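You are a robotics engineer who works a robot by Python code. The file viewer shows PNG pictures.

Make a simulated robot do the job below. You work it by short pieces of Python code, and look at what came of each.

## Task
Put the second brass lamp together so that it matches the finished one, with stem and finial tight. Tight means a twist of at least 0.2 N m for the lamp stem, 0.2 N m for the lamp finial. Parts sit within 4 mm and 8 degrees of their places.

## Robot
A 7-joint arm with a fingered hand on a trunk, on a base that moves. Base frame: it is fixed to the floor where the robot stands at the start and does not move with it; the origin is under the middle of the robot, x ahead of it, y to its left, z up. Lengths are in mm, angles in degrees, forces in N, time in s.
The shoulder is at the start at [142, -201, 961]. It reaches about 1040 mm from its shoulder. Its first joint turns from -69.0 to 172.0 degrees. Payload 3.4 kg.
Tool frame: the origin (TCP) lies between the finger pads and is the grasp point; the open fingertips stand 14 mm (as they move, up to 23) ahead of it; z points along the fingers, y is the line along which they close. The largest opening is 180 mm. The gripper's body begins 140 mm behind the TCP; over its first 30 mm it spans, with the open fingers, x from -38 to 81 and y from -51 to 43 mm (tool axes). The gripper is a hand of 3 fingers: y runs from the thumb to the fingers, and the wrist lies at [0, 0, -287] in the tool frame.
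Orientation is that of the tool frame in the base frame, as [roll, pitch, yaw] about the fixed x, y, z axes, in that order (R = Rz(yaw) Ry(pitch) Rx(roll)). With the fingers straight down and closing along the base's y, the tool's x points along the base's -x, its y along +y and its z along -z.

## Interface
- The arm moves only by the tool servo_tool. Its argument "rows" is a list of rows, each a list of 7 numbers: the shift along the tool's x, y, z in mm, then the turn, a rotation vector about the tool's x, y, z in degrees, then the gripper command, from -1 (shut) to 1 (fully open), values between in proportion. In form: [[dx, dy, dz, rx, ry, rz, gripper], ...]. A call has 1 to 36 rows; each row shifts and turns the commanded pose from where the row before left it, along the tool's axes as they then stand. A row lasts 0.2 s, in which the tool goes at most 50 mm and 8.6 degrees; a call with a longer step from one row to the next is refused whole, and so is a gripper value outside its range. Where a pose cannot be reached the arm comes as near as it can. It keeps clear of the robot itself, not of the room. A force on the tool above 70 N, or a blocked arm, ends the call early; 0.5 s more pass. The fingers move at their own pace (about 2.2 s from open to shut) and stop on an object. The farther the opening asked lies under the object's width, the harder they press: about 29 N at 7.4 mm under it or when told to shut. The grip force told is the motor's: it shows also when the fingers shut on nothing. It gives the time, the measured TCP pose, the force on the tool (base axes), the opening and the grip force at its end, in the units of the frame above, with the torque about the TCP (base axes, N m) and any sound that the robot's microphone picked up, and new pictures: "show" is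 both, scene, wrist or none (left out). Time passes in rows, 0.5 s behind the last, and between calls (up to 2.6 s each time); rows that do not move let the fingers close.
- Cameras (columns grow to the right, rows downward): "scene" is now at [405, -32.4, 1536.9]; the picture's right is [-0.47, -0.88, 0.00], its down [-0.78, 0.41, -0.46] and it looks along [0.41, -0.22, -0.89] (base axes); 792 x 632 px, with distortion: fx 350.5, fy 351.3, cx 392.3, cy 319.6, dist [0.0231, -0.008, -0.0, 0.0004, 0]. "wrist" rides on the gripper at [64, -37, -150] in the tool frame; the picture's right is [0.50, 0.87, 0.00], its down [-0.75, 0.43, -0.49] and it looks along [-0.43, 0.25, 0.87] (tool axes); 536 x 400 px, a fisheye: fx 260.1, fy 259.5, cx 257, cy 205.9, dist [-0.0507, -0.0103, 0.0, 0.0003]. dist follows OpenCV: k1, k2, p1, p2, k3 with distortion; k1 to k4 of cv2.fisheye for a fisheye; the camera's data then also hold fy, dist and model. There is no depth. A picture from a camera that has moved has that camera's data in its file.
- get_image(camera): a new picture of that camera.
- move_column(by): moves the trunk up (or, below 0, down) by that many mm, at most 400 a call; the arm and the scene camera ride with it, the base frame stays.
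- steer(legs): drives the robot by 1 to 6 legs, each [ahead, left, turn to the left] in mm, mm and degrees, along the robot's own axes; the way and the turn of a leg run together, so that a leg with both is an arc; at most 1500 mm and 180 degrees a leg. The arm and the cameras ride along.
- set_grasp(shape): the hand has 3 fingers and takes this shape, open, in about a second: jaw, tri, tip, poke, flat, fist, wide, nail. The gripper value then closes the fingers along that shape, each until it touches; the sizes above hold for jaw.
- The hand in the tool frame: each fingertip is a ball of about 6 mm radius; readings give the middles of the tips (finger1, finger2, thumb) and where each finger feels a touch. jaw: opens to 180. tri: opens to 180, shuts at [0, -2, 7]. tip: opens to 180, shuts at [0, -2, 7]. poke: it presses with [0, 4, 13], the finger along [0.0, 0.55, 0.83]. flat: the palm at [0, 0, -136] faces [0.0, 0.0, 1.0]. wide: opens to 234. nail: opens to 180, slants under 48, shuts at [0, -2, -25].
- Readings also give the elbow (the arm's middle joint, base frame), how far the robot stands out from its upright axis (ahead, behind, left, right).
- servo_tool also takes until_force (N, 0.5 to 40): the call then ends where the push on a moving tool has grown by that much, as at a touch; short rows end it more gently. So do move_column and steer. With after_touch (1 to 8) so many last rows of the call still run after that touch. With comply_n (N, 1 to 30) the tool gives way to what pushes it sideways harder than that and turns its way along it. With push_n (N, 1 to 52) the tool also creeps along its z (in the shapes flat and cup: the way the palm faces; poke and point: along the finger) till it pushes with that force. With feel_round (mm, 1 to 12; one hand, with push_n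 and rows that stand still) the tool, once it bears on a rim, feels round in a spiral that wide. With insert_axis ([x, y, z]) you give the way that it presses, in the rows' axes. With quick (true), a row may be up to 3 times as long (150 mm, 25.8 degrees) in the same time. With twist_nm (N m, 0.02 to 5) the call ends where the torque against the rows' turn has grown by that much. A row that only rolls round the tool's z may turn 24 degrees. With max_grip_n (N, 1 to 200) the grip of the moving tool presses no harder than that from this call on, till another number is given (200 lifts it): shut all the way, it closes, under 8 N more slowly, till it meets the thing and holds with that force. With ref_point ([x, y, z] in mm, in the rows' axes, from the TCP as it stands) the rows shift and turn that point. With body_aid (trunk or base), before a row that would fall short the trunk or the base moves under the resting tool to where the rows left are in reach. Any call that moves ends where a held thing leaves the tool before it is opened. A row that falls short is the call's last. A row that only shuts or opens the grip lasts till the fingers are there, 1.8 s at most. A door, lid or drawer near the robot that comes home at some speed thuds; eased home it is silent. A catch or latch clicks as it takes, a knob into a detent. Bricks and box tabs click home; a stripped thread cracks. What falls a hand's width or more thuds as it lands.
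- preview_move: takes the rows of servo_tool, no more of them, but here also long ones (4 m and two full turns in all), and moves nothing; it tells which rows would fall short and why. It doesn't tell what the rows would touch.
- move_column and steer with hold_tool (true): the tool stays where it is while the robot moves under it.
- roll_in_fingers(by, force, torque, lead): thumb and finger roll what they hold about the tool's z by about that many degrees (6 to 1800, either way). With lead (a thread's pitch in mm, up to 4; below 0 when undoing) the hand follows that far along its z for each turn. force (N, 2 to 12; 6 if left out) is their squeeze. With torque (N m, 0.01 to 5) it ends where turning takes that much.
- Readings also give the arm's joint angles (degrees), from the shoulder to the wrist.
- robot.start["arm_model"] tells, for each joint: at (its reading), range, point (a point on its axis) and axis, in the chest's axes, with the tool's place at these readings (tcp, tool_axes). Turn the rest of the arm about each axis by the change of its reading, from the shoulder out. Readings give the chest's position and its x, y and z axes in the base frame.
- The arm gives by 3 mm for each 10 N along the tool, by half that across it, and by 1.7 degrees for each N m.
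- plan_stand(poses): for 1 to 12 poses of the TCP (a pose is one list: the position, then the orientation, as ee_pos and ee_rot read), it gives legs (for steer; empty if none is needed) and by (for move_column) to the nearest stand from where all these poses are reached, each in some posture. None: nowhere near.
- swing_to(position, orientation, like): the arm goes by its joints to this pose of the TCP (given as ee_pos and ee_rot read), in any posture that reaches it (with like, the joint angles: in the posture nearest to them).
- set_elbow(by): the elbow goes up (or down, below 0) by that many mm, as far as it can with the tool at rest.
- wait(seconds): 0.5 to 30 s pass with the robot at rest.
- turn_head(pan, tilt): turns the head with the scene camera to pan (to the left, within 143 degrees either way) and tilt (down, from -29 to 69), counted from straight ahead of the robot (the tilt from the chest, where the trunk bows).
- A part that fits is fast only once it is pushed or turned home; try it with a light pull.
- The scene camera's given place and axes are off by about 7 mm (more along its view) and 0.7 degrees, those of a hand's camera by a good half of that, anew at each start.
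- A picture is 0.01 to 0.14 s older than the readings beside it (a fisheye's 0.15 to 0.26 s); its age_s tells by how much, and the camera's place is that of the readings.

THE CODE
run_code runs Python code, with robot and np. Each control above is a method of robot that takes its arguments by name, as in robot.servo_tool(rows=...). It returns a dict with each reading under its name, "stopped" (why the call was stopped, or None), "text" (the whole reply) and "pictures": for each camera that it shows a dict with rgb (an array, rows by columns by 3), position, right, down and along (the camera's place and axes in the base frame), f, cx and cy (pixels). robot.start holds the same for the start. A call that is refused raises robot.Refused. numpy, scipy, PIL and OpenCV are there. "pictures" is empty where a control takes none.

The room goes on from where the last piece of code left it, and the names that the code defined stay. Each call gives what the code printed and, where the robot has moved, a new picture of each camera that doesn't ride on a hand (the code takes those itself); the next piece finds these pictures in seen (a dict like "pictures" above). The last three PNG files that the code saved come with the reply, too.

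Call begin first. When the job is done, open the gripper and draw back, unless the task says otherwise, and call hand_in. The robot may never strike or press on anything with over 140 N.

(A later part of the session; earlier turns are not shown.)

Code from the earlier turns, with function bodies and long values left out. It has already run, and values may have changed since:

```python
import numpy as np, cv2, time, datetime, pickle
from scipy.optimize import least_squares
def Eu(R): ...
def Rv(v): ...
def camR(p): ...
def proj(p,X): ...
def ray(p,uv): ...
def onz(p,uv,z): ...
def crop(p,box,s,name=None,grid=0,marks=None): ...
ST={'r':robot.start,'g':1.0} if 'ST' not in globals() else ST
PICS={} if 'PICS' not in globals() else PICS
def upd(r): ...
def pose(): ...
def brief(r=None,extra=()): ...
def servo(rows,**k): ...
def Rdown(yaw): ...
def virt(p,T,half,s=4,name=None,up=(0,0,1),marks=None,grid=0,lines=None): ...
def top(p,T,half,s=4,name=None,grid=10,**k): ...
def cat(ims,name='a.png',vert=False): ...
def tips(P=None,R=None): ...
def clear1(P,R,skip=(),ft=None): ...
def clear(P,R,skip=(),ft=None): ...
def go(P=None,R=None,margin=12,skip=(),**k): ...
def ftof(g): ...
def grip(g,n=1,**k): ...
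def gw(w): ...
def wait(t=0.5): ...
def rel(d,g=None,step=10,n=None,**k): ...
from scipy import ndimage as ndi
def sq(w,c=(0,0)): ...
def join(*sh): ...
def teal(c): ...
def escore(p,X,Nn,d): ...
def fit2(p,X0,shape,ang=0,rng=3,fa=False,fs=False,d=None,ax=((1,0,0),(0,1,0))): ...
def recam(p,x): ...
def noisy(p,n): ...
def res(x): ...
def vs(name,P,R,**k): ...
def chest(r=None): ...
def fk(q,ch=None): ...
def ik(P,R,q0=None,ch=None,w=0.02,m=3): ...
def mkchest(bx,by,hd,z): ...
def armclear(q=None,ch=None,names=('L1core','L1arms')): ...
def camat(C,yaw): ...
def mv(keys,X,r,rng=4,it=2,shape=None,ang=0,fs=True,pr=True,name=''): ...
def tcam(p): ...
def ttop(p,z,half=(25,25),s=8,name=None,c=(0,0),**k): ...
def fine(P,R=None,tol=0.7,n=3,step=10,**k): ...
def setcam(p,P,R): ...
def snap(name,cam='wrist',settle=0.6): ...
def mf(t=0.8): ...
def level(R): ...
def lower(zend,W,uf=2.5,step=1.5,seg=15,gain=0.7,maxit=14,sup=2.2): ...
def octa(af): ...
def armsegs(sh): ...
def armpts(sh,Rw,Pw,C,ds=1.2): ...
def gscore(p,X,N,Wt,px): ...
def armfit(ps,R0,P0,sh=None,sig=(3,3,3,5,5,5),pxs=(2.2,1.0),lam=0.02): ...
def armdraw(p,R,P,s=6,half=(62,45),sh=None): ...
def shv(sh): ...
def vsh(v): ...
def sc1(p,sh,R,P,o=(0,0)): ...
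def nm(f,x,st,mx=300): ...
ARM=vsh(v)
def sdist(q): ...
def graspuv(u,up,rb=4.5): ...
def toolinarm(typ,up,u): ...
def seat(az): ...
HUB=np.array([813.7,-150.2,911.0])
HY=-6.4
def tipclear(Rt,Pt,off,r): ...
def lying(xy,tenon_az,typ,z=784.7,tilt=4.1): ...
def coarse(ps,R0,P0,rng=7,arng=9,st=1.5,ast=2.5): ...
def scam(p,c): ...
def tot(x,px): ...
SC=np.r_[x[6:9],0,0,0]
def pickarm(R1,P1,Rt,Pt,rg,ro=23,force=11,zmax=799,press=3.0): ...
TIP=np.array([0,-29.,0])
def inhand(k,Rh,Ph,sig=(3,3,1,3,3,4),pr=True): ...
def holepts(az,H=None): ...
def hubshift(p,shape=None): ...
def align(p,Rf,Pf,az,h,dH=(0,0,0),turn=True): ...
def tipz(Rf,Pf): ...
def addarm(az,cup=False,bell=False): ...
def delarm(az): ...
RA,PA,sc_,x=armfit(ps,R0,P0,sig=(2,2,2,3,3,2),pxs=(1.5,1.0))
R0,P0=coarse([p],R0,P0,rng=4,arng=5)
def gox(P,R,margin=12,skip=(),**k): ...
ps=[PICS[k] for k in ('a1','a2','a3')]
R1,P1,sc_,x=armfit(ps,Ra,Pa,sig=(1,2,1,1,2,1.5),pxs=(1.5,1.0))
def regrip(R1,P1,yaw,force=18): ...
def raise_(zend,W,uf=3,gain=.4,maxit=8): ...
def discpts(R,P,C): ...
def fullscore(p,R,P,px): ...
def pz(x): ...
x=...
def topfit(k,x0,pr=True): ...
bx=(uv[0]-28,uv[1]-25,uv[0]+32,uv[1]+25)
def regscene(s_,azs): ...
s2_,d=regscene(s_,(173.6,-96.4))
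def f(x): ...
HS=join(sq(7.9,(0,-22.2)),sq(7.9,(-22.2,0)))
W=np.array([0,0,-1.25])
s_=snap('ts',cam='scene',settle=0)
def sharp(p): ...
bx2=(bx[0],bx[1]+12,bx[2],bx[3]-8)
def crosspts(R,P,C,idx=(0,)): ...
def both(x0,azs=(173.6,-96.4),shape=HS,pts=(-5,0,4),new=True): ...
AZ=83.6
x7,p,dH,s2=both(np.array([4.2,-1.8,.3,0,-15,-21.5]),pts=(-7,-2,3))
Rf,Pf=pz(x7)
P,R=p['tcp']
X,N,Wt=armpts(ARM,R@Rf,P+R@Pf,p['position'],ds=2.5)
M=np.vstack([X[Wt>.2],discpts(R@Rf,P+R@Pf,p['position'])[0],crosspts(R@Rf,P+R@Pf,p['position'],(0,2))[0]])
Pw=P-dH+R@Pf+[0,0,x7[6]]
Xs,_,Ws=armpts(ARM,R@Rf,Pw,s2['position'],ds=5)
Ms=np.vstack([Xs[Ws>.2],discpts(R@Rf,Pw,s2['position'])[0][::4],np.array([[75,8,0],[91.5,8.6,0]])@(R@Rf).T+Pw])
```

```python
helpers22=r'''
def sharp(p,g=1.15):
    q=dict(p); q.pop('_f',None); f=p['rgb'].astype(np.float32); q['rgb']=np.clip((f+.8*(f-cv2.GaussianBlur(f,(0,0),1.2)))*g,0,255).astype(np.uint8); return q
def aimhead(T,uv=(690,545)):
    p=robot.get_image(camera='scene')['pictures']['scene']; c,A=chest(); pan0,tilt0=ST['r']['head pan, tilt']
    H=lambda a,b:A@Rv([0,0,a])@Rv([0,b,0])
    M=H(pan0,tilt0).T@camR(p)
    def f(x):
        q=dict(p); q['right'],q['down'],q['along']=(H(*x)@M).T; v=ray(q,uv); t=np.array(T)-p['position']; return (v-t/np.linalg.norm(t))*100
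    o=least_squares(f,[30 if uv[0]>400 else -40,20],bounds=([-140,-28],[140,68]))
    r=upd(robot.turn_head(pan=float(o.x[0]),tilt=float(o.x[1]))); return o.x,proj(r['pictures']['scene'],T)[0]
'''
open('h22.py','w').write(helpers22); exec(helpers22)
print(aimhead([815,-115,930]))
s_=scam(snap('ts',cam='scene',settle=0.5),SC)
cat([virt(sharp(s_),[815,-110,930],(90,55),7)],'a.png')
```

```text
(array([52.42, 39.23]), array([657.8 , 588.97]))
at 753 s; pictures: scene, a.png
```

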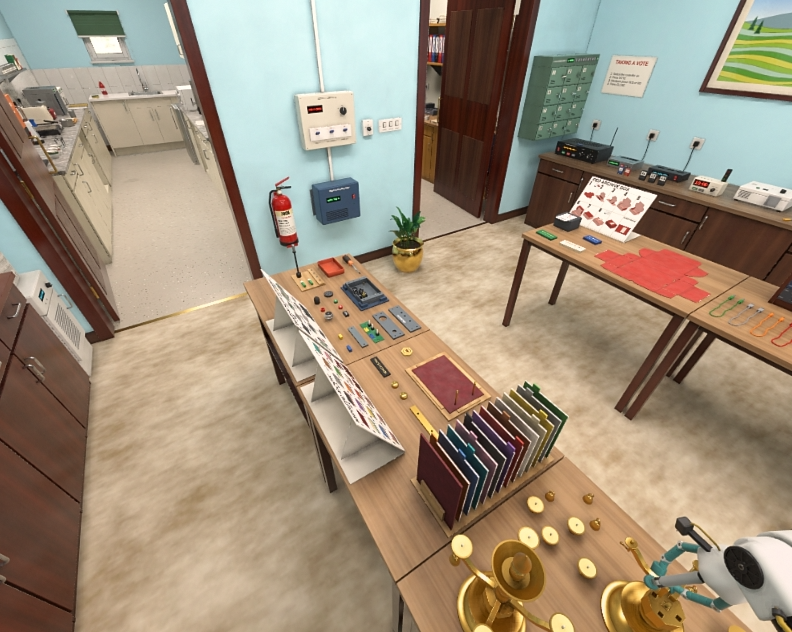

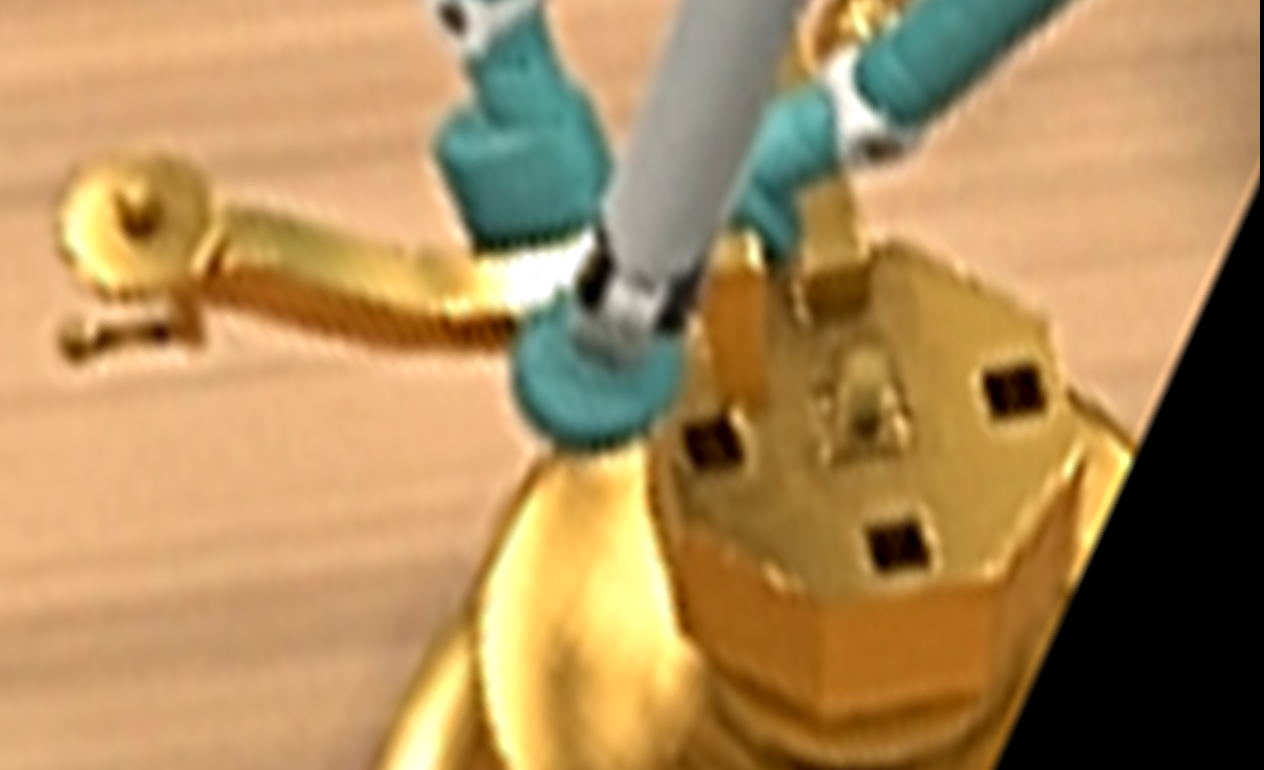

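```python
def regscene(s_,azs):
    sh=join(*[sq(7.9,22.2*np.array([np.cos(np.radians(a-HY)),np.sin(np.radians(a-HY))])) for a in azs])
    g=ndi.gaussian_filter(s_['rgb'][:,:,1].astype(float),1.2); U=proj(s_,[seat(a)[1] for a in azs])
    f=lambda d:ndi.map_coordinates(g,[U[:,1]+d[1],U[:,0]+d[0]],order=1).sum()
    d=min(((f((a,b)),a,b) for a in np.arange(-10,10.1,.5) for b in np.arange(-10,10.1,.5)))[1:]
    X=fit2(s_,onz(s_,proj(s_,HUB)[0]+d,HUB[2]),sh,ang=HY,rng=1.5,d=1.5)[0]; v=X-s_['position']; v/=np.linalg.norm(v); e=X-HUB; e-=v*(v@e)
    q=dict(s_); q['position']=s_['position']-e; return q,e
def both(x0,azs=(173.6,-96.4),shape=HS,pts=(-5,0,4),new=True):
    if new: snap('i1'); snap('ts',cam='scene',settle=0)
    p=PICS['i1']; s_=scam(PICS['ts'],SC); s2,d=regscene(s_,azs); dH=hubshift(p,shape)
    P,R=p['tcp']; Pq=P-dH; q=tcam(p)
    def f(x):
        Rf,Pf=pz(x); Pw=Pq+R@Pf+x[6:9]; return -fullscore(q,Rf,Pf,1.0)-.12*gscore(q,*crosspts(Rf,Pf,q['position']),1.0)-gscore(s2,*armpts(ARM,R@Rf,Pw,s2['position'],ds=1.5),.5)-.4*gscore(s2,*discpts(R@Rf,Pw,s2['position']),.5)+.03*(((x-x0)[:4]/[2,2,.3,1.5])**2).sum()+.1*(x[6:9]**2).sum()
    x0=np.r_[x0[:6],0,0,0]
    xs=[nm(f,x0+[0,0,0,0,pt,0,0,0,0],[.5,.5,.2,1.5,1.5,1,.4,.4,.4],500) for pt in pts]
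    for x in xs: Rf,Pf=pz(x); print('   ',x,round(f(x),2),'tip err',P+R@(Pf+Rf@TIP)+x[6:9]-seat(AZ)[1]-dH)
    return min(xs,key=f),p,dH,s2
def showfit(x,p,dH,s2,name='a.png'):
    Rf,Pf=pz(x); P,R=p['tcp']; Pw=P-dH+R@Pf+x[6:9]; Xs,_,Ws=armpts(ARM,R@Rf,Pw,s2['position'],ds=3)
    Ms=np.vstack([Xs[Ws>.2],discpts(R@Rf,Pw,s2['position'])[0][::2],np.array([[75,8,0],[91.5,8.6,0]])@(R@Rf).T+Pw,holepts(AZ)])
    virt(sharp(s2),Pw+R@Rf@[30,0,0],(75,40),8,name,marks=Ms)
x8,p,dH,s2=both(np.array([4.1,-2,.3,-1,-16,-21]),azs=(83.6,173.6,-96.4),pts=(-4,0,4),new=False); showfit(x8,p,dH,s2)
```

```text
[  3.98  -1.88   0.36  -1.76 -15.49 -20.81   0.3   -0.21   0.24] -18.84 tip err [-0.59 -3.13 12.73]
    [  3.97  -1.88   0.36  -1.75 -15.53 -20.82   0.29  -0.21   0.26] -18.84 tip err [-0.61 -3.16 12.77]
    [  3.96  -1.88   0.39  -1.73 -15.52 -20.83   0.27  -0.2    0.33] -18.83 tip err [-0.64 -3.15 12.81]
at 753 s; pictures: a.png
```

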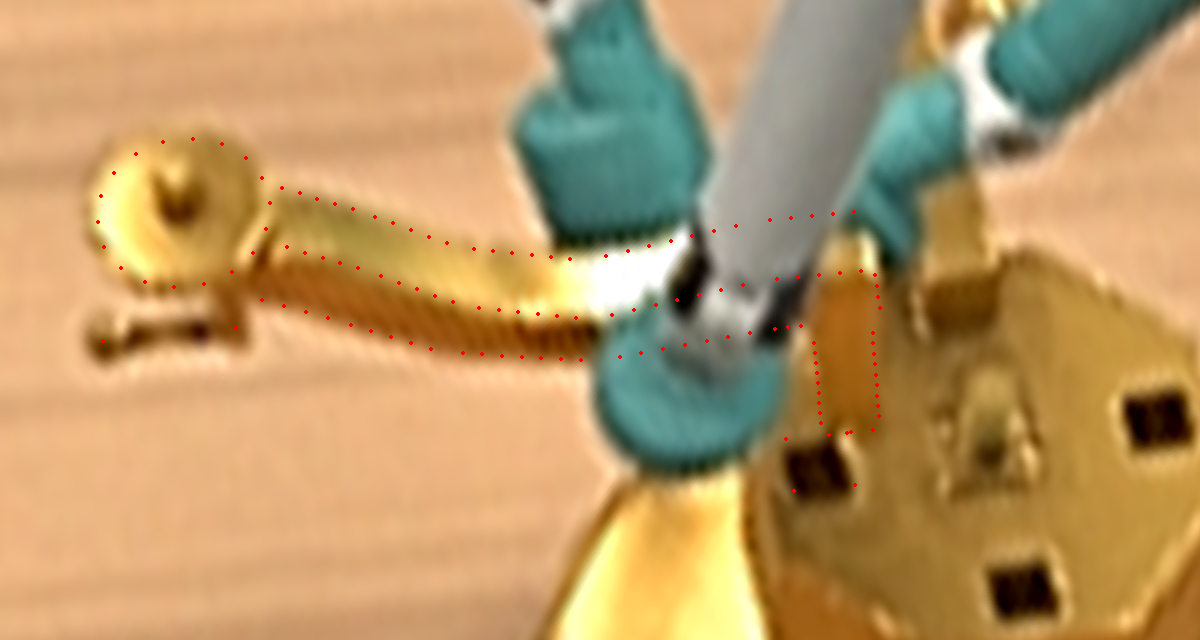

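```python
Rf,Pf=pz(x8); align(p,Rf,Pf,AZ,3.5,dH-x8[6:9])
x9,p,dH,s2=both(x8,pts=(0,)); Rf,Pf=pz(x9); P,R=p['tcp']; e=P+R@(Pf+Rf@TIP)+x9[6:9]-seat(AZ)[1]-dH
im1=virt(sharp(s2),seat(AZ)[1]+[0,0,8],(30,30),9)
rel([-e[0],-e[1],0],n=1)
r=rel([0,0,-12],step=.6,until_force=2); brief(); print(tipz(Rf,Pf)-seat(AZ)[1],mf(.8)-W)
s_=regscene(scam(snap('ts',cam='scene',settle=0),SC),(173.6,-96.4))[0]
cat([im1,virt(sharp(s_),seat(AZ)[1]+[0,0,8],(30,30),9)],'a.png')
```

```text
tip now [-0.61 -3.16 12.77] turn [4.46 2.36 1.52]
    [  3.55  -1.35   0.25  -2.45 -14.06 -20.9   -0.15   0.03  -0.19] -18.22 tip err [0.43 1.05 2.8 ]
t 757.9 pos [822.6, -118.1, 950.4] rot [-170.7, -14.3, 60.3] F [0.7, 0.0, -0.1] T [-0.03, -0.01, 0.0] w 10.1 gf 17.4 STOP: stopped in row 8: the force on the tool changed by as much as was asked; the commanded pose now lies on the row's line, as far along as the tool got
[0.94 0.2  0.95] [-0.12  0.37  1.42]
at 759 s; pictures: scene, a.png
```

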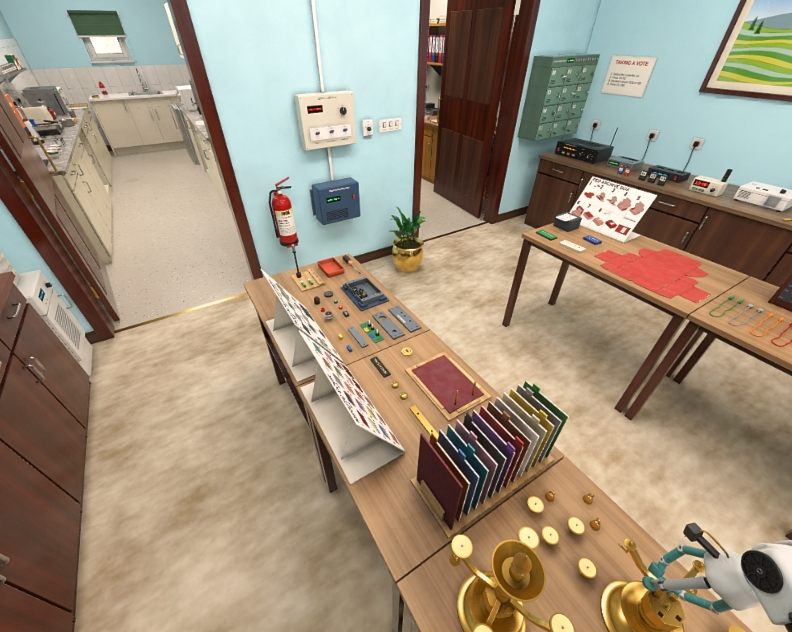

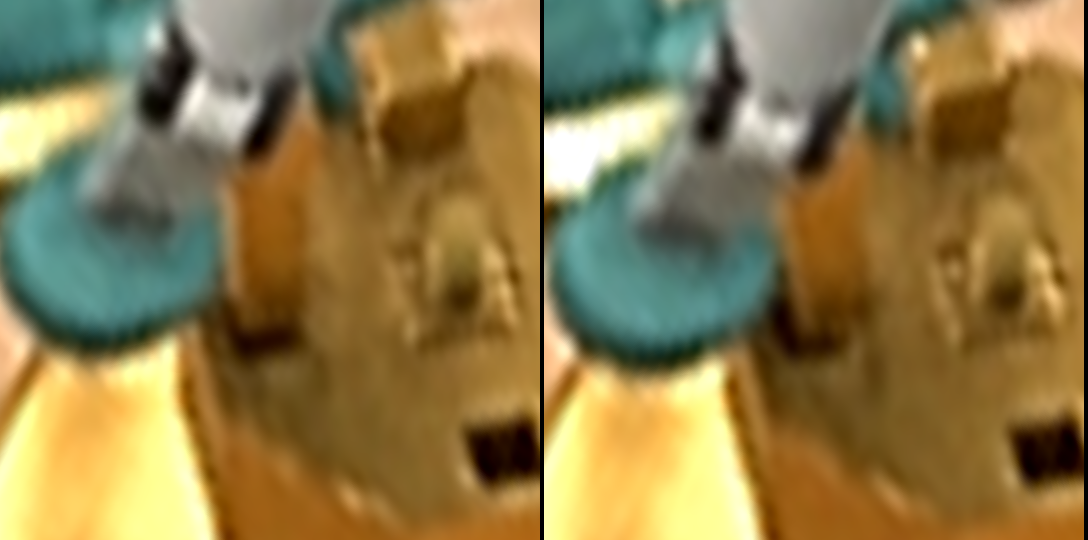

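```python
def peek(az=None,azs=(173.6,-96.4),s=9,half=(30,30)):
    s_=regscene(scam(snap('ts',cam='scene',settle=0),SC),azs)[0]
    return virt(sharp(s_),seat(AZ if az is None else az)[1]+[0,0,8],half,s)
rel([0,0,2],n=1); rel([-1.2,1.7,0],n=1); wait(.5); im1=peek()
r=rel([0,0,-11],step=.6,until_force=2); brief(); print(tipz(Rf,Pf)-seat(AZ)[1],mf(.8)-W)
cat([im1,peek()],'a.png')
```

```text
t 763.5 pos [820.7, -116.4, 947.8] rot [-170.7, -14.3, 60.3] F [-1.0, 0.3, -0.6] T [-0.04, -0.04, -0.01] w 10.3 gf 18.3 STOP: stopped in row 10: the force on the tool changed by as much as was asked; the commanded pose now lies on the row's line, as far along as the tool got
[-0.96  1.9  -1.65] [-0.05  0.41  0.21]
at 764 s; pictures: scene, a.png
```

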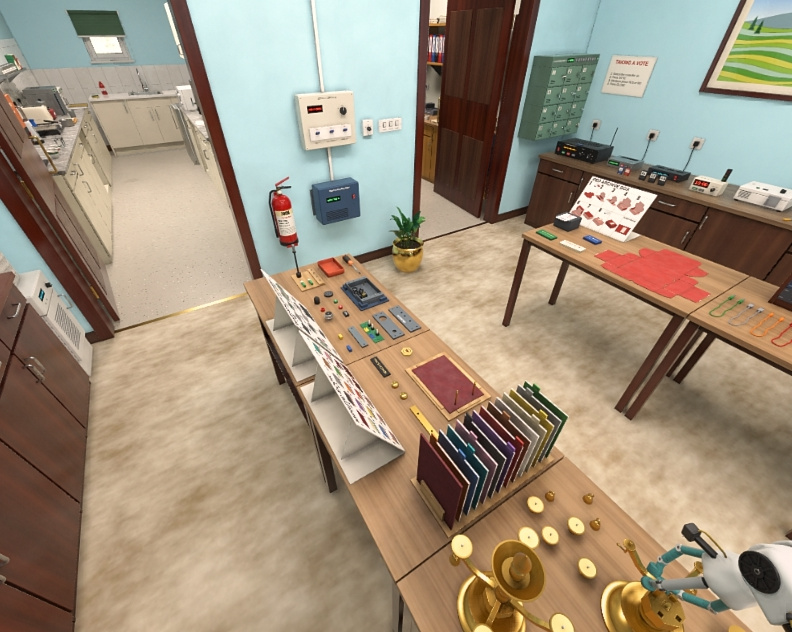

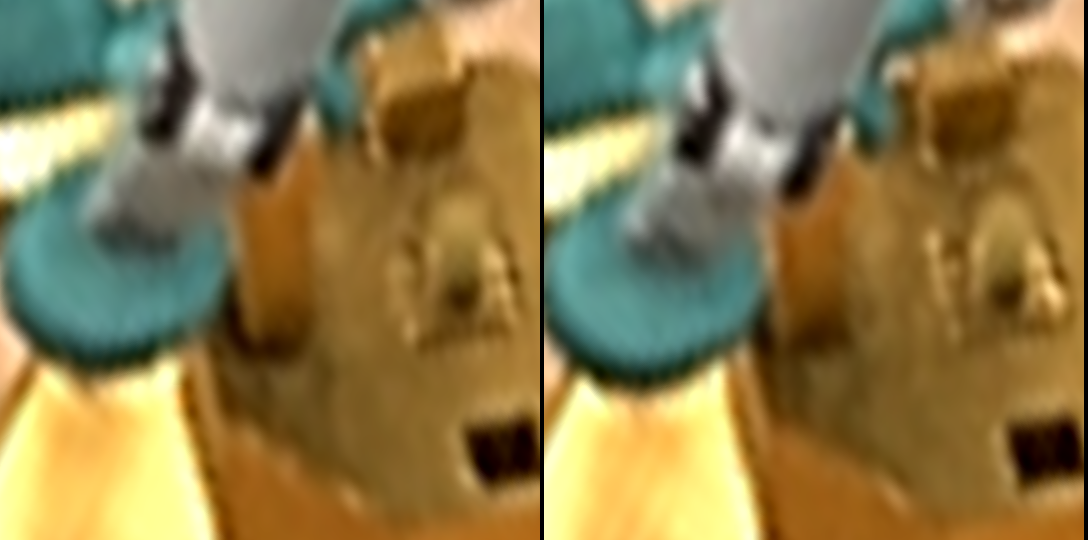

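```python
print(lower(938,W,uf=2.5,step=.7,seg=5,gain=0.5,maxit=4,sup=1.8)); print(tipz(Rf,Pf)-seat(AZ)[1])
peek(half=(70,35),s=7).save('a.png')
```

```text
z 943.7 xy [ 821.5 -117.3] dF [-0.06  0.46  0.03] w 9.7 
  z 938.9 xy [ 820.6 -116.1] dF [-0.1   0.39  0.51] w 9.9 
  z 936.2 xy [ 821.6 -118.8] dF [-0.23  0.31  0.09] w 9.9 
end
[ -0.03  -0.44 -13.27]
at 772 s; pictures: scene, a.png
```

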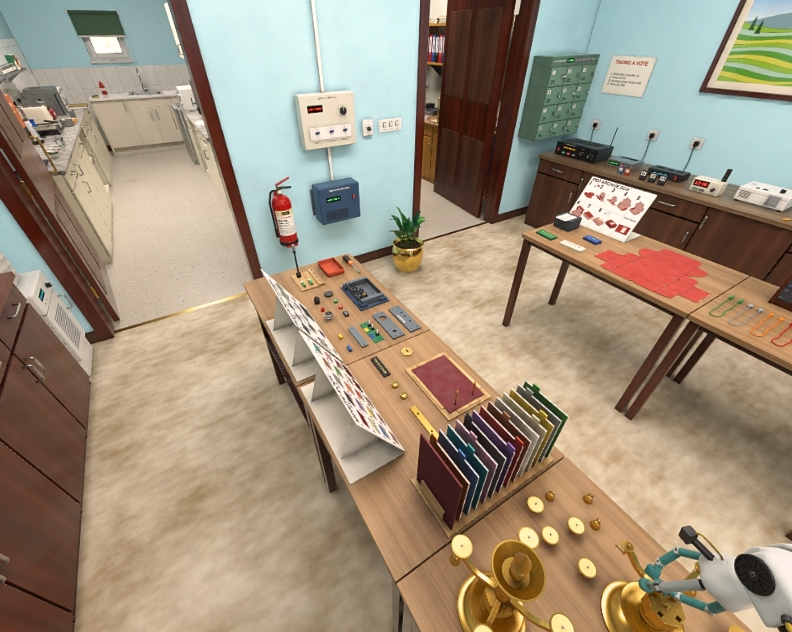

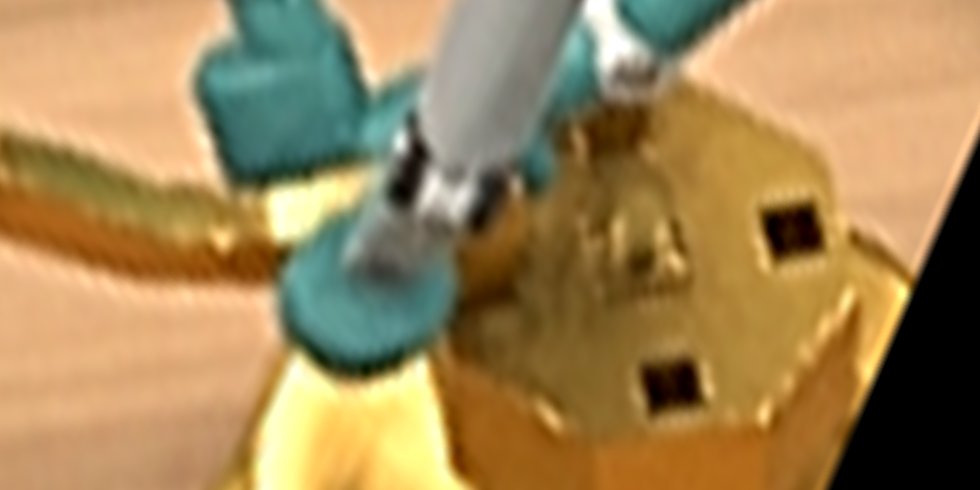

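```python
print(lower(919,W,uf=3.5,step=.8,seg=8,gain=0.4,maxit=5,sup=2.5)); print(tipz(Rf,Pf)-seat(AZ)[1])
grip(gw(22),3); print(mf()); brief(extra=('touch','fingertips'))
r=rel([0,0,25],step=3,until_force=3); brief()
if not r['stopped']: rel([0,0,45],step=10)
wait(.5); peek(half=(110,50),s=5.5).save('a.png')
```

```text
z 929.5 xy [ 820.9 -117.1] dF [0.27 0.95 0.29] w 10.2 
  z 921.0 xy [ 820.4 -117.7] dF [ 0.55 -0.51  1.74] w 9.3 
  z 920.6 xy [ 820.7 -117.8] dF [-0.47  0.69  3.78] w 9.5 
borne
[ -0.93   1.56 -28.57]
[ 5.43  7.5  10.17]
t 783.9 pos [822.9, -111.2, 928.3] rot [-171.2, -15.1, 60.6] F [5.2, 7.2, 12.3] T [0.06, -0.03, 0.03] w 20.8 gf 0.0   ('touch', [None, [-11.7, 3.7, 11.0], [1.6, -13.0, 8.5]]) ('fingertips', [[14.7, 9.0, 7.9], [-11.4, 8.6, 6.1], [0.2, -17.6, 7.9]])
t 784.9 pos [825.7, -110.8, 935.5] rot [-171.6, -15.5, 60.8] F [5.1, 5.2, 9.9] T [-0.1, -0.1, 0.05] w 22.8 gf 0.0 STOP: stopped in row 3: the force on the tool changed by as much as was asked; the commanded pose now lies on the row's line, as far along as the tool got
at 785 s; pictures: scene, a.png
```

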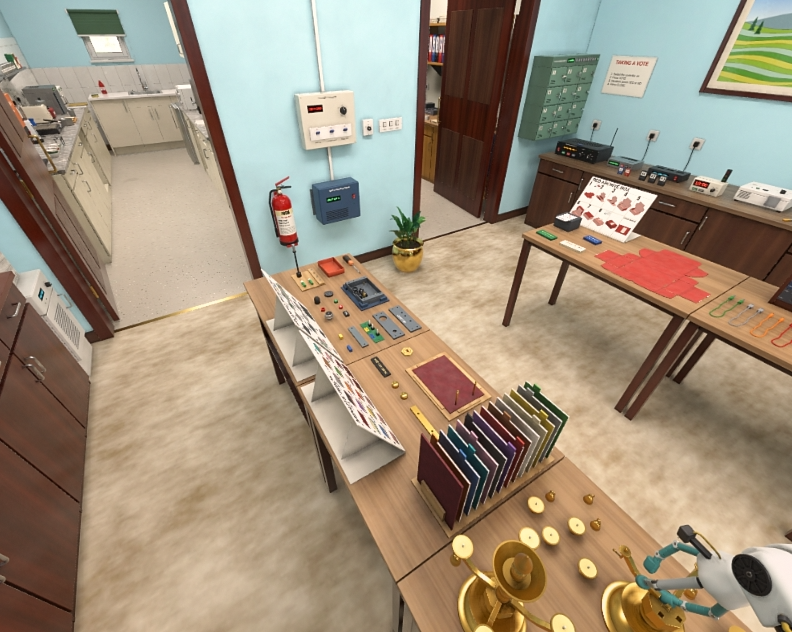

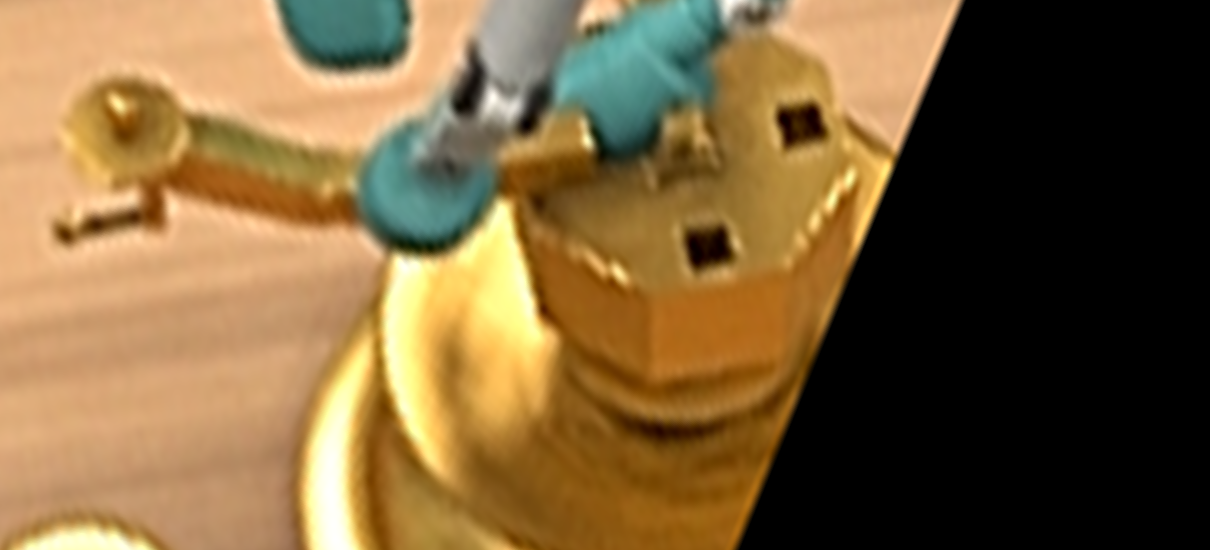

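```python
for i in range(8):
    F=mf(.5); print(pose()[0],F,ST['r'].get('touch'),ST['r']['fingertips'])
    if np.linalg.norm(F)<1.2: break
    rel(np.clip(F*.35,-4,4),n=2)
r=rel([0,0,25],step=3,until_force=3); brief()
if not r['stopped']: rel([0,0,35],step=10)
wait(.5); peek(half=(110,50),s=5.5).save('a.png')
```

```text
[ 824.4 -112.9  933.1] [3.94 2.12 8.71] [None, [-22.1, 9.4, 14.5], None] [[14.7, 9.0, 7.9], [-22.6, 9.5, 9.4], [-0.2, -16.6, 8.2]]
[ 825.  -114.2  932.4] [ 0.5  -0.74  0.5 ] [None, [-19.5, 4.4, 6.3], None] [[14.7, 9.0, 7.9], [-15.6, 9.5, 6.3], [-0.2, -16.6, 8.2]]
t 789.9 pos [825.6, -113.9, 955.1] rot [-171.1, -15.1, 60.6] F [0.0, -0.4, -0.7] T [0.03, 0.03, -0.01] w 20.5 gf 0.1
at 792 s; pictures: scene, a.png
```

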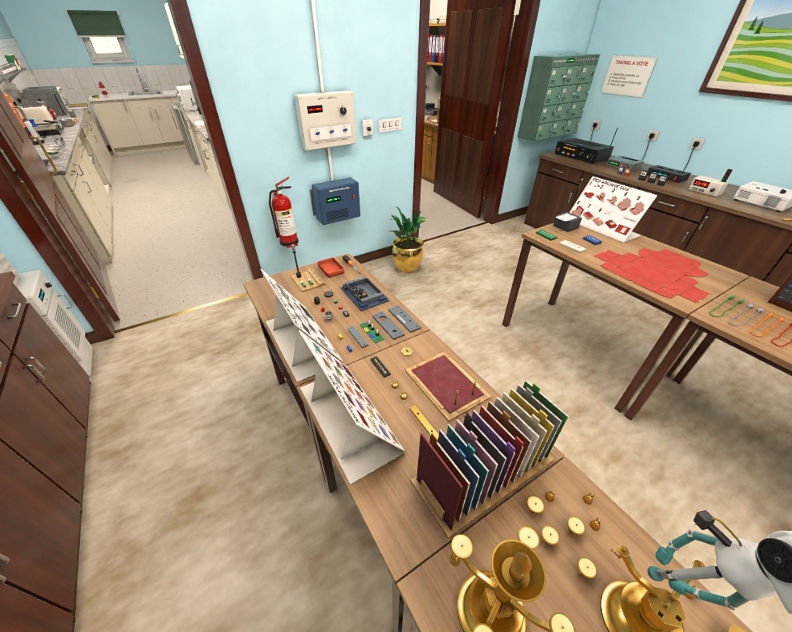

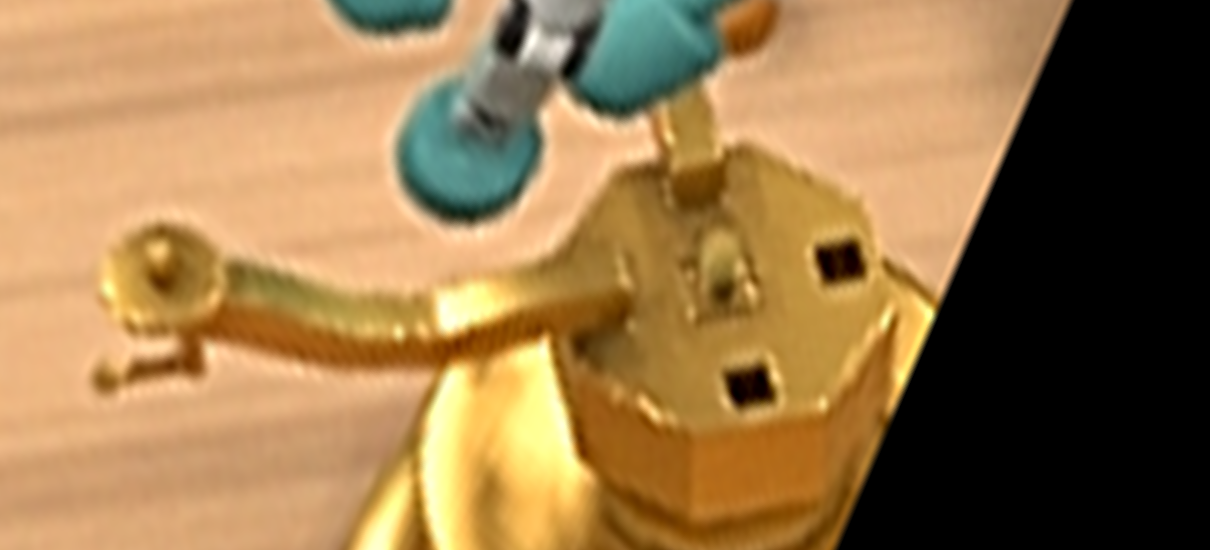

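```python
addarm(83.6)
def seatcheck(keys,az):
    ps=[PICS[k] for k in keys]; Ra,Pa=seat(az); C=Pa+Ra@[78.3,36.8,0]
    X=mv(keys,C,10.5,rng=5,pr=False); print(az,'disc',X,'off',Ra.T@(X-C)); return X
upd(robot.turn_head(pan=-27.8,tilt=62.1))
go([800,-150,1000],Rdown(60),quiet=True,g=gw(150))
snap('a1'); vs('a2',[810,-140,1000],Rdown(150)); vs('a3',[810,-140,1000],Rdown(240))
K=('a1','a2','a3'); HS2=join(sq(7.9,(0,-22.2)),sq(7.9,(-22.2,0)))
mv(K,HUB,0,shape=HS2,ang=HY,fs=False,name='hub',rng=5)
for k in K: print(fit2(PICS[k],HUB,HS2,ang=HY,fa=True)[:2])
for az in (-6.4,83.6): seatcheck(K,az)
top(PICS['a2'],[830,-130,930],(110,110),3.2,'a.png',grid=20)
```

```text
hub [ 814.08 -151.72  910.72] err [0.2, 0.6, 0.4] r [0.0, 0.0, 0.0]
(array([ 813.5 , -150.78,  911.  ]), np.float64(-2.972951604953688))
(array([ 813.29, -151.31,  911.  ]), np.float64(-3.0204550368389684))
(array([ 813.87, -150.97,  911.  ]), np.float64(-3.2942642487868428))
-6.4 disc [ 919.48 -158.24  942.04] off [ 5.52 -5.76 -3.8 ]
83.6 disc [818.22 -49.2  949.4 ] off [ 0.37  1.6  -6.76]
at 803 s; pictures: scene, a.png
```

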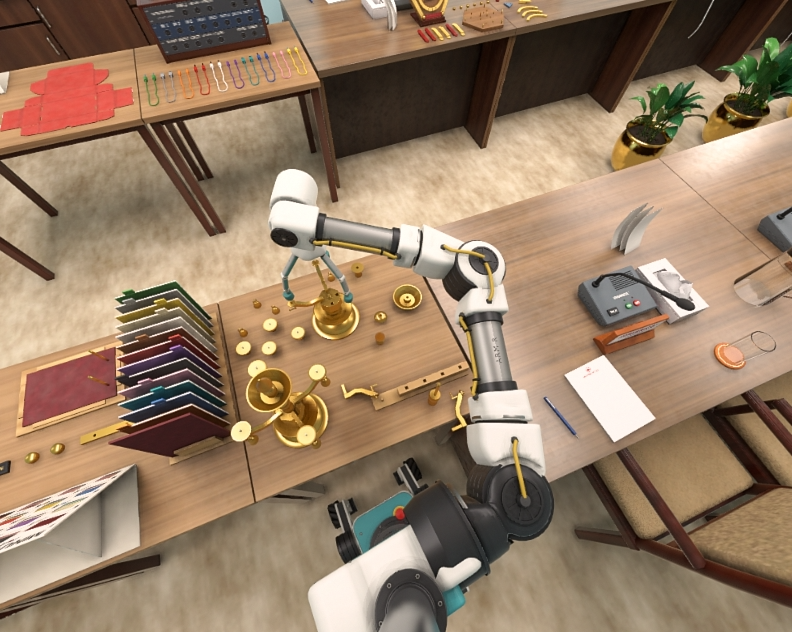

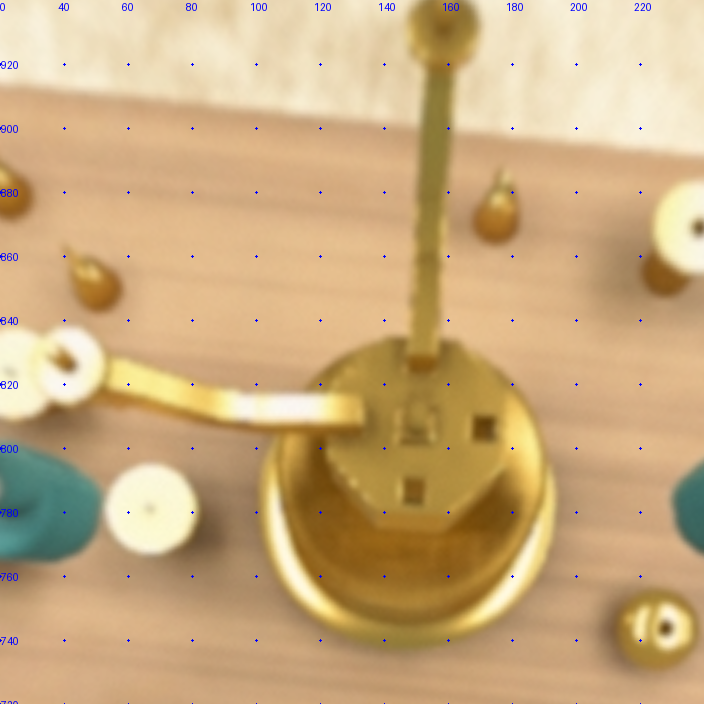

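```python
delarm(-6.4); delarm(83.6); HY=-3.1; HUB=np.array([813.8,-151.2,911.])
AZS=[HY,HY+90,HY+180,HY-90]; addarm(AZS[0]); addarm(AZS[1])
ims=[]
for az in AZS[:2]:
    Ra,Pa=seat(az); C=Pa+Ra@[78.3,36.8,0]
    ims.append(cat([top(PICS[k],C,(25,25),6,grid=10) for k in K],None))
cat(ims,'a.png',True)
```

```text
at 803 s; pictures: a.png
```

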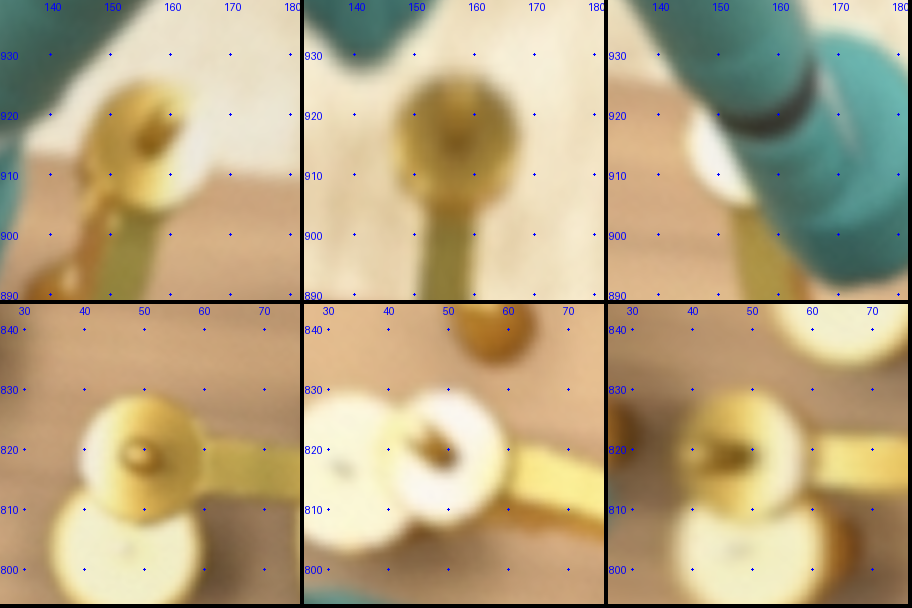

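```python
go([700,-170,1000],Rdown(210),quiet=True,g=gw(2*(85-6.5)))
r=upd(robot.steer(legs=[[-70,0,0]]))
vs('e1',[655,-125,880],Rdown(210),margin=8)
vs('e2',[655,-125,880],Rdown(255),margin=8)
ps=[PICS[k] for k in ('e1','e2')]+[PICS['d1']]
R0,P0=lying((575,-77),-9,'A',tilt=8); R0,P0=coarse(ps[:2],R0,P0,rng=6,arng=7.5); RA,PA,sc_,x=armfit(ps,R0,P0,sig=(2,2,2,3,3,2),pxs=(1.5,1.0)); print(PA,RA,sc_,x)
cat([armdraw(q,RA,PA,4) for q in ps],'a.png')
```

```text
Traceback (most recent call last):
  File "code103", line 5, in <module>
    vs('e2',[655,-125,880],Rdown(255),margin=8)
    ~~^^^^^^^^^^^^^^^^^^^^^^^^^^^^^^^^^^^^^^^^^
Exception: too close (0.1, 'L1cup0')
at 808 s; pictures: scene
```

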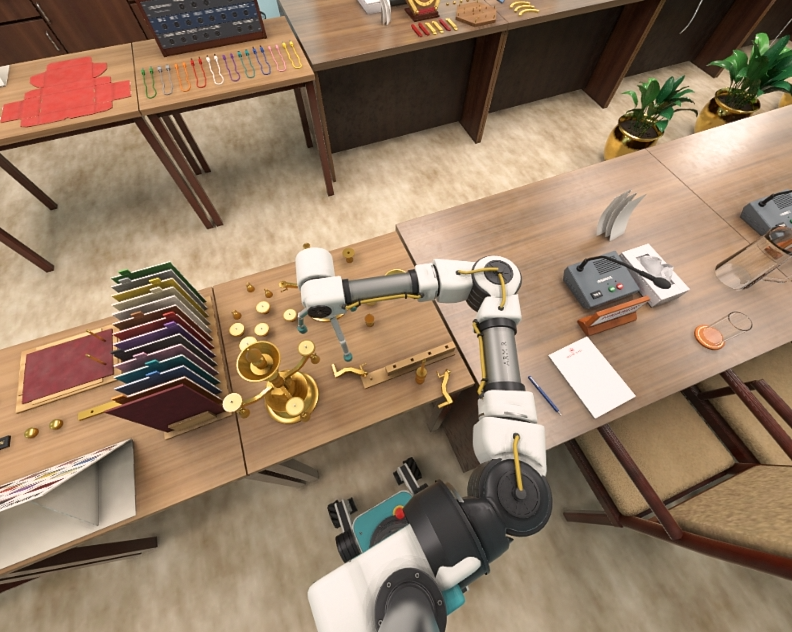

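```python
ps=[PICS[k] for k in ('e1','d1','touch')]
R0,P0=lying((575,-77),-9,'A',tilt=8); R0,P0=coarse(ps[:2],R0,P0,rng=6,arng=7.5); RA,PA,sc_,x=armfit(ps,R0,P0,sig=(2,2,2,3,3,2),pxs=(1.5,1.0)); print(PA,RA,sc_,x)
cat([armdraw(q,RA,PA,4) for q in ps],'a.png')
Rk=Rdown(210); ft=np.array(ST['r']['fingertips']); K_=PA+RA@[33,18,0]; Pk=K_-Rk@ft[0]; Pk[2]=799; print(K_,Pk,clear(Pk,Rk),tips(Pk,Rk))
```

```text
[574.7  -78.91 785.96] [[-0.15 -0.99 -0.08]
 [-0.99  0.15 -0.07]
 [ 0.08  0.07 -0.99]] 6.7531517291962855 [-0.93 -0.25  0.79 -3.29 -3.16 -0.52]
[ 552.07 -108.65  790.03] [ 636.43 -107.98  799.  ] (9.1, 'L1cup0') [[ 552.07 -108.65  792.2 ]
 [ 679.89  -34.04  791.9 ]
 [ 679.28 -182.2   791.8 ]]
at 808 s; pictures: a.png
```

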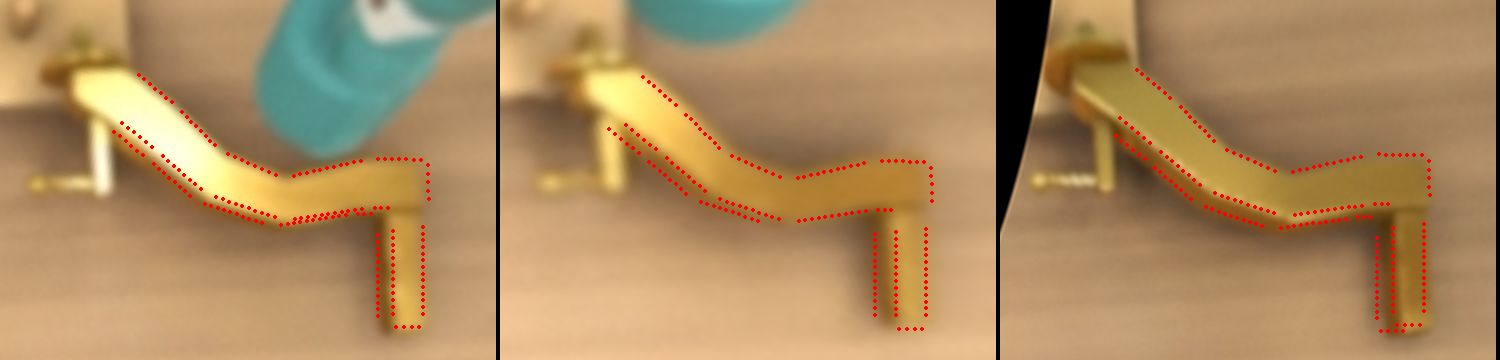

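```python
Rt2,Pt2=toolinarm('A',False,38); RA2,PA2=lying(PA[:2],-8.7,'A',z=785.3,tilt=6); Rg=RA2@Rt2; Pg=PA2+RA2@Pt2; Po=Pg+Rg[:,1]*7
print(Pg,Eu(Rg),clear1(Po,Rg,ft=ftof(gw(45))),clear1(Po+[0,0,45],Rg,ft=ftof(gw(45))),clear1(Po+[0,0,85],Rg,ft=ftof(gw(45))))
grip(gw(45),3); go([640,-160,880],Rdown(210),quiet=True,margin=8); go([620,-165,870],Rg,quiet=True,margin=8); print(ST['r']['joint angles'])
go(Po+[0,0,40],Rg,quiet=True,margin=8); go(Po+[0,0,20],Rg,quiet=True,margin=4)
p=snap('t'); P,R=p['tcp']; R1,P1,sc_,x=armfit([p],RA2,PA2,sig=(2,2,.5,1,1,2),pxs=(1.5,1.0)); d=P1+R1@Pt2+Rg[:,1]*7-P; print(x,d,sc_)
cat([armdraw(p,R1,P1,5),crop(p,(157,60,357,260),2.5)],'a.png')
```

```text
[ 558.39 -113.9   796.39] [-178.82   -5.94 -117.55] (-2.7, 'L1cup0') (1.6, 'L1cup0') (14.5, 'L1cup0')
[97.0, 39.7, -90.9, 115.1, 90.4, -95.7, -76.9]
Traceback (most recent call last):
  File "code105", line 5, in <module>
    go(Po+[0,0,40],Rg,quiet=True,margin=8); go(Po+[0,0,20],Rg,quiet=True,margin=4)
    ~~^^^^^^^^^^^^^^^^^^^^^^^^^^^^^^^^^^^^
Exception: too close (0.9, 'L1cup0')
at 813 s; pictures: scene
```

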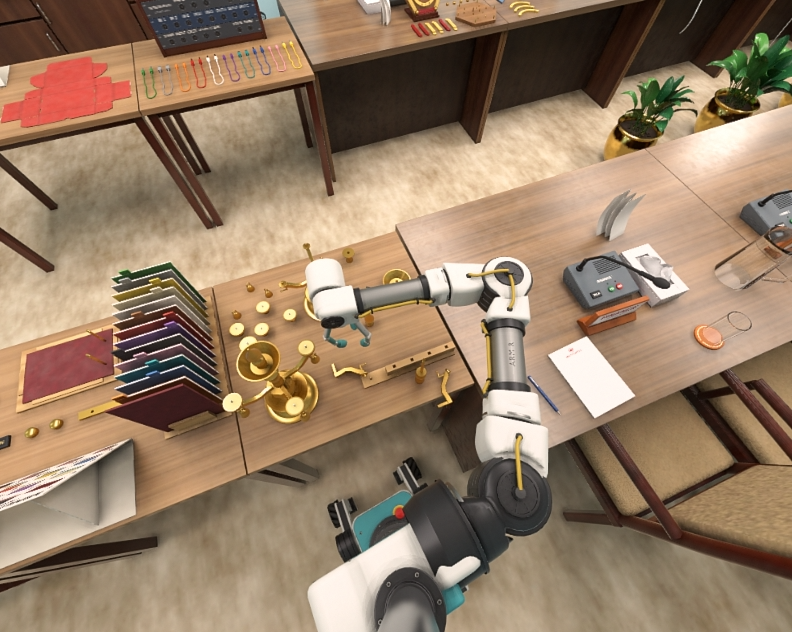

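```python
Rg=Rv([3,0,0])@Rdown(-117.5); Po=Pg+Rg[:,1]*7
print(clear1(Po,Rg),clear1(Po+[0,0,45],Rg))
go(Po+[0,-10,55],Rg,quiet=True,margin=8); go(Po+[0,0,22],Rg,quiet=True,margin=4)
p=snap('t'); P,R=p['tcp']; R1,P1,sc_,x=armfit([p],RA2,PA2,sig=(2,2,.5,1,1,2),pxs=(1.5,1.0)); d=P1+R1@[38,11,0]+[0,0,7]+Rg[:,1]*7-P; print(x,d,sc_)
cat([armdraw(p,R1,P1,5),crop(p,(157,60,357,260),2.5)],'a.png')
```

```text
(12.9, 'peg') (22.9, 'L1cup0')
[ 0.26 -0.34 -0.13  0.07 -0.24 -0.04] [  0.02  -2.58 -21.65] 6.321767500293602
at 816 s; pictures: scene, a.png
```

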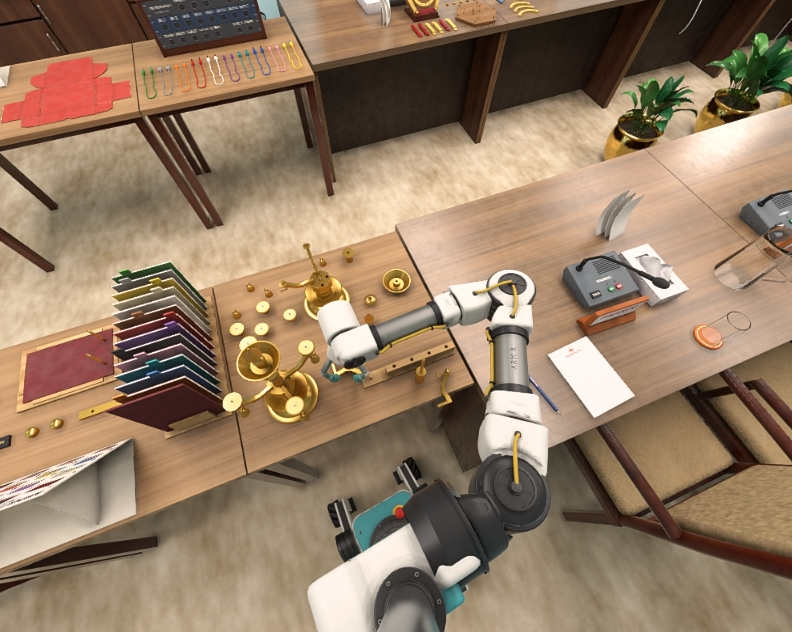

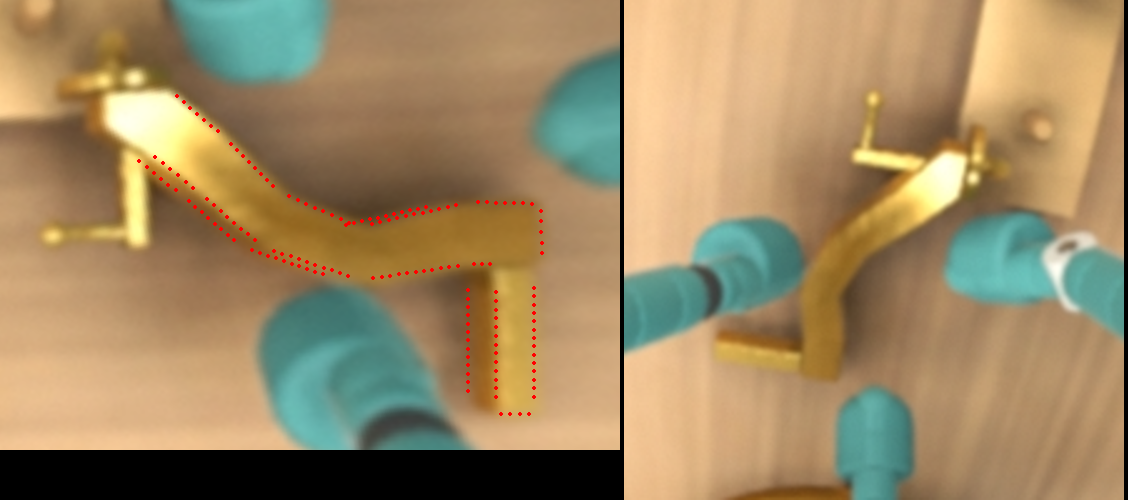

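```python
rel([d[0],d[1],0],n=1); rel([0,0,-14],n=3)
r=rel([0,0,-12],step=1,until_force=1.8); brief(extra=('touch',))
if pose()[0][2]<799:
    rel([0,0,.8],n=1); R=pose()[1]
    for s_ in (1,2,3): servo([[0,-7/3,0,0,0,0,gw(2*(29+(17-29)*s_/3-6.5))]])
    r=rel([0,0,-4],step=.5,until_force=2.5)
    for w_ in (12,8,4):
        grip(gw(w_),3,max_grip_n=12); brief(extra=('touch','fingertips'))
        if ST['r']['grasp_force']>8: break
    rel([0,0,15],step=3); print(mf()); brief(extra=('touch','fingertips'))
    p=snap('g2',settle=0); crop(p,(157,60,357,260),2.5,'a.png')
```

```text
t 820.3 pos [551.3, -111.8, 796.8] rot [178.4, 2.9, -117.3] F [1.1, 0.7, 0.3] T [0.0, -0.01, 0.0] w 45.1 gf 0.1 STOP: stopped in row 11: the force on the tool changed by as much as was asked; the commanded pose now lies on the row's line, as far along as the tool got ('touch', [[27.6, 10.5, 14.7], None, None])
t 827.0 pos [557.3, -115.4, 794.2] rot [178.4, 2.7, -117.3] F [-0.5, -1.1, -0.2] T [-0.02, 0.0, 0.03] w 14.8 gf 9.5   ('touch', [[3.7, 3.5, 5.3], [-3.5, 4.0, 6.1], [0.2, -9.0, 6.5]]) ('fingertips', [[5.5, 5.8, 5.4], [-5.0, 7.5, 4.9], [0.3, -12.9, 7.6]])
[-0.02  0.   -1.4 ]
t 829.2 pos [556.9, -114.6, 810.0] rot [178.4, 2.9, -117.3] F [0.2, 0.4, -2.4] T [0.01, 0.0, -0.02] w 14.7 gf 8.9   ('touch', [[4.0, 3.5, 5.5], [-4.4, 3.4, 5.0], [-0.3, -9.7, 7.2]]) ('fingertips', [[5.5, 5.8, 5.4], [-4.9, 5.4, 4.7], [0.3, -12.9, 7.6]])
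at 829 s; pictures: scene, a.png
```

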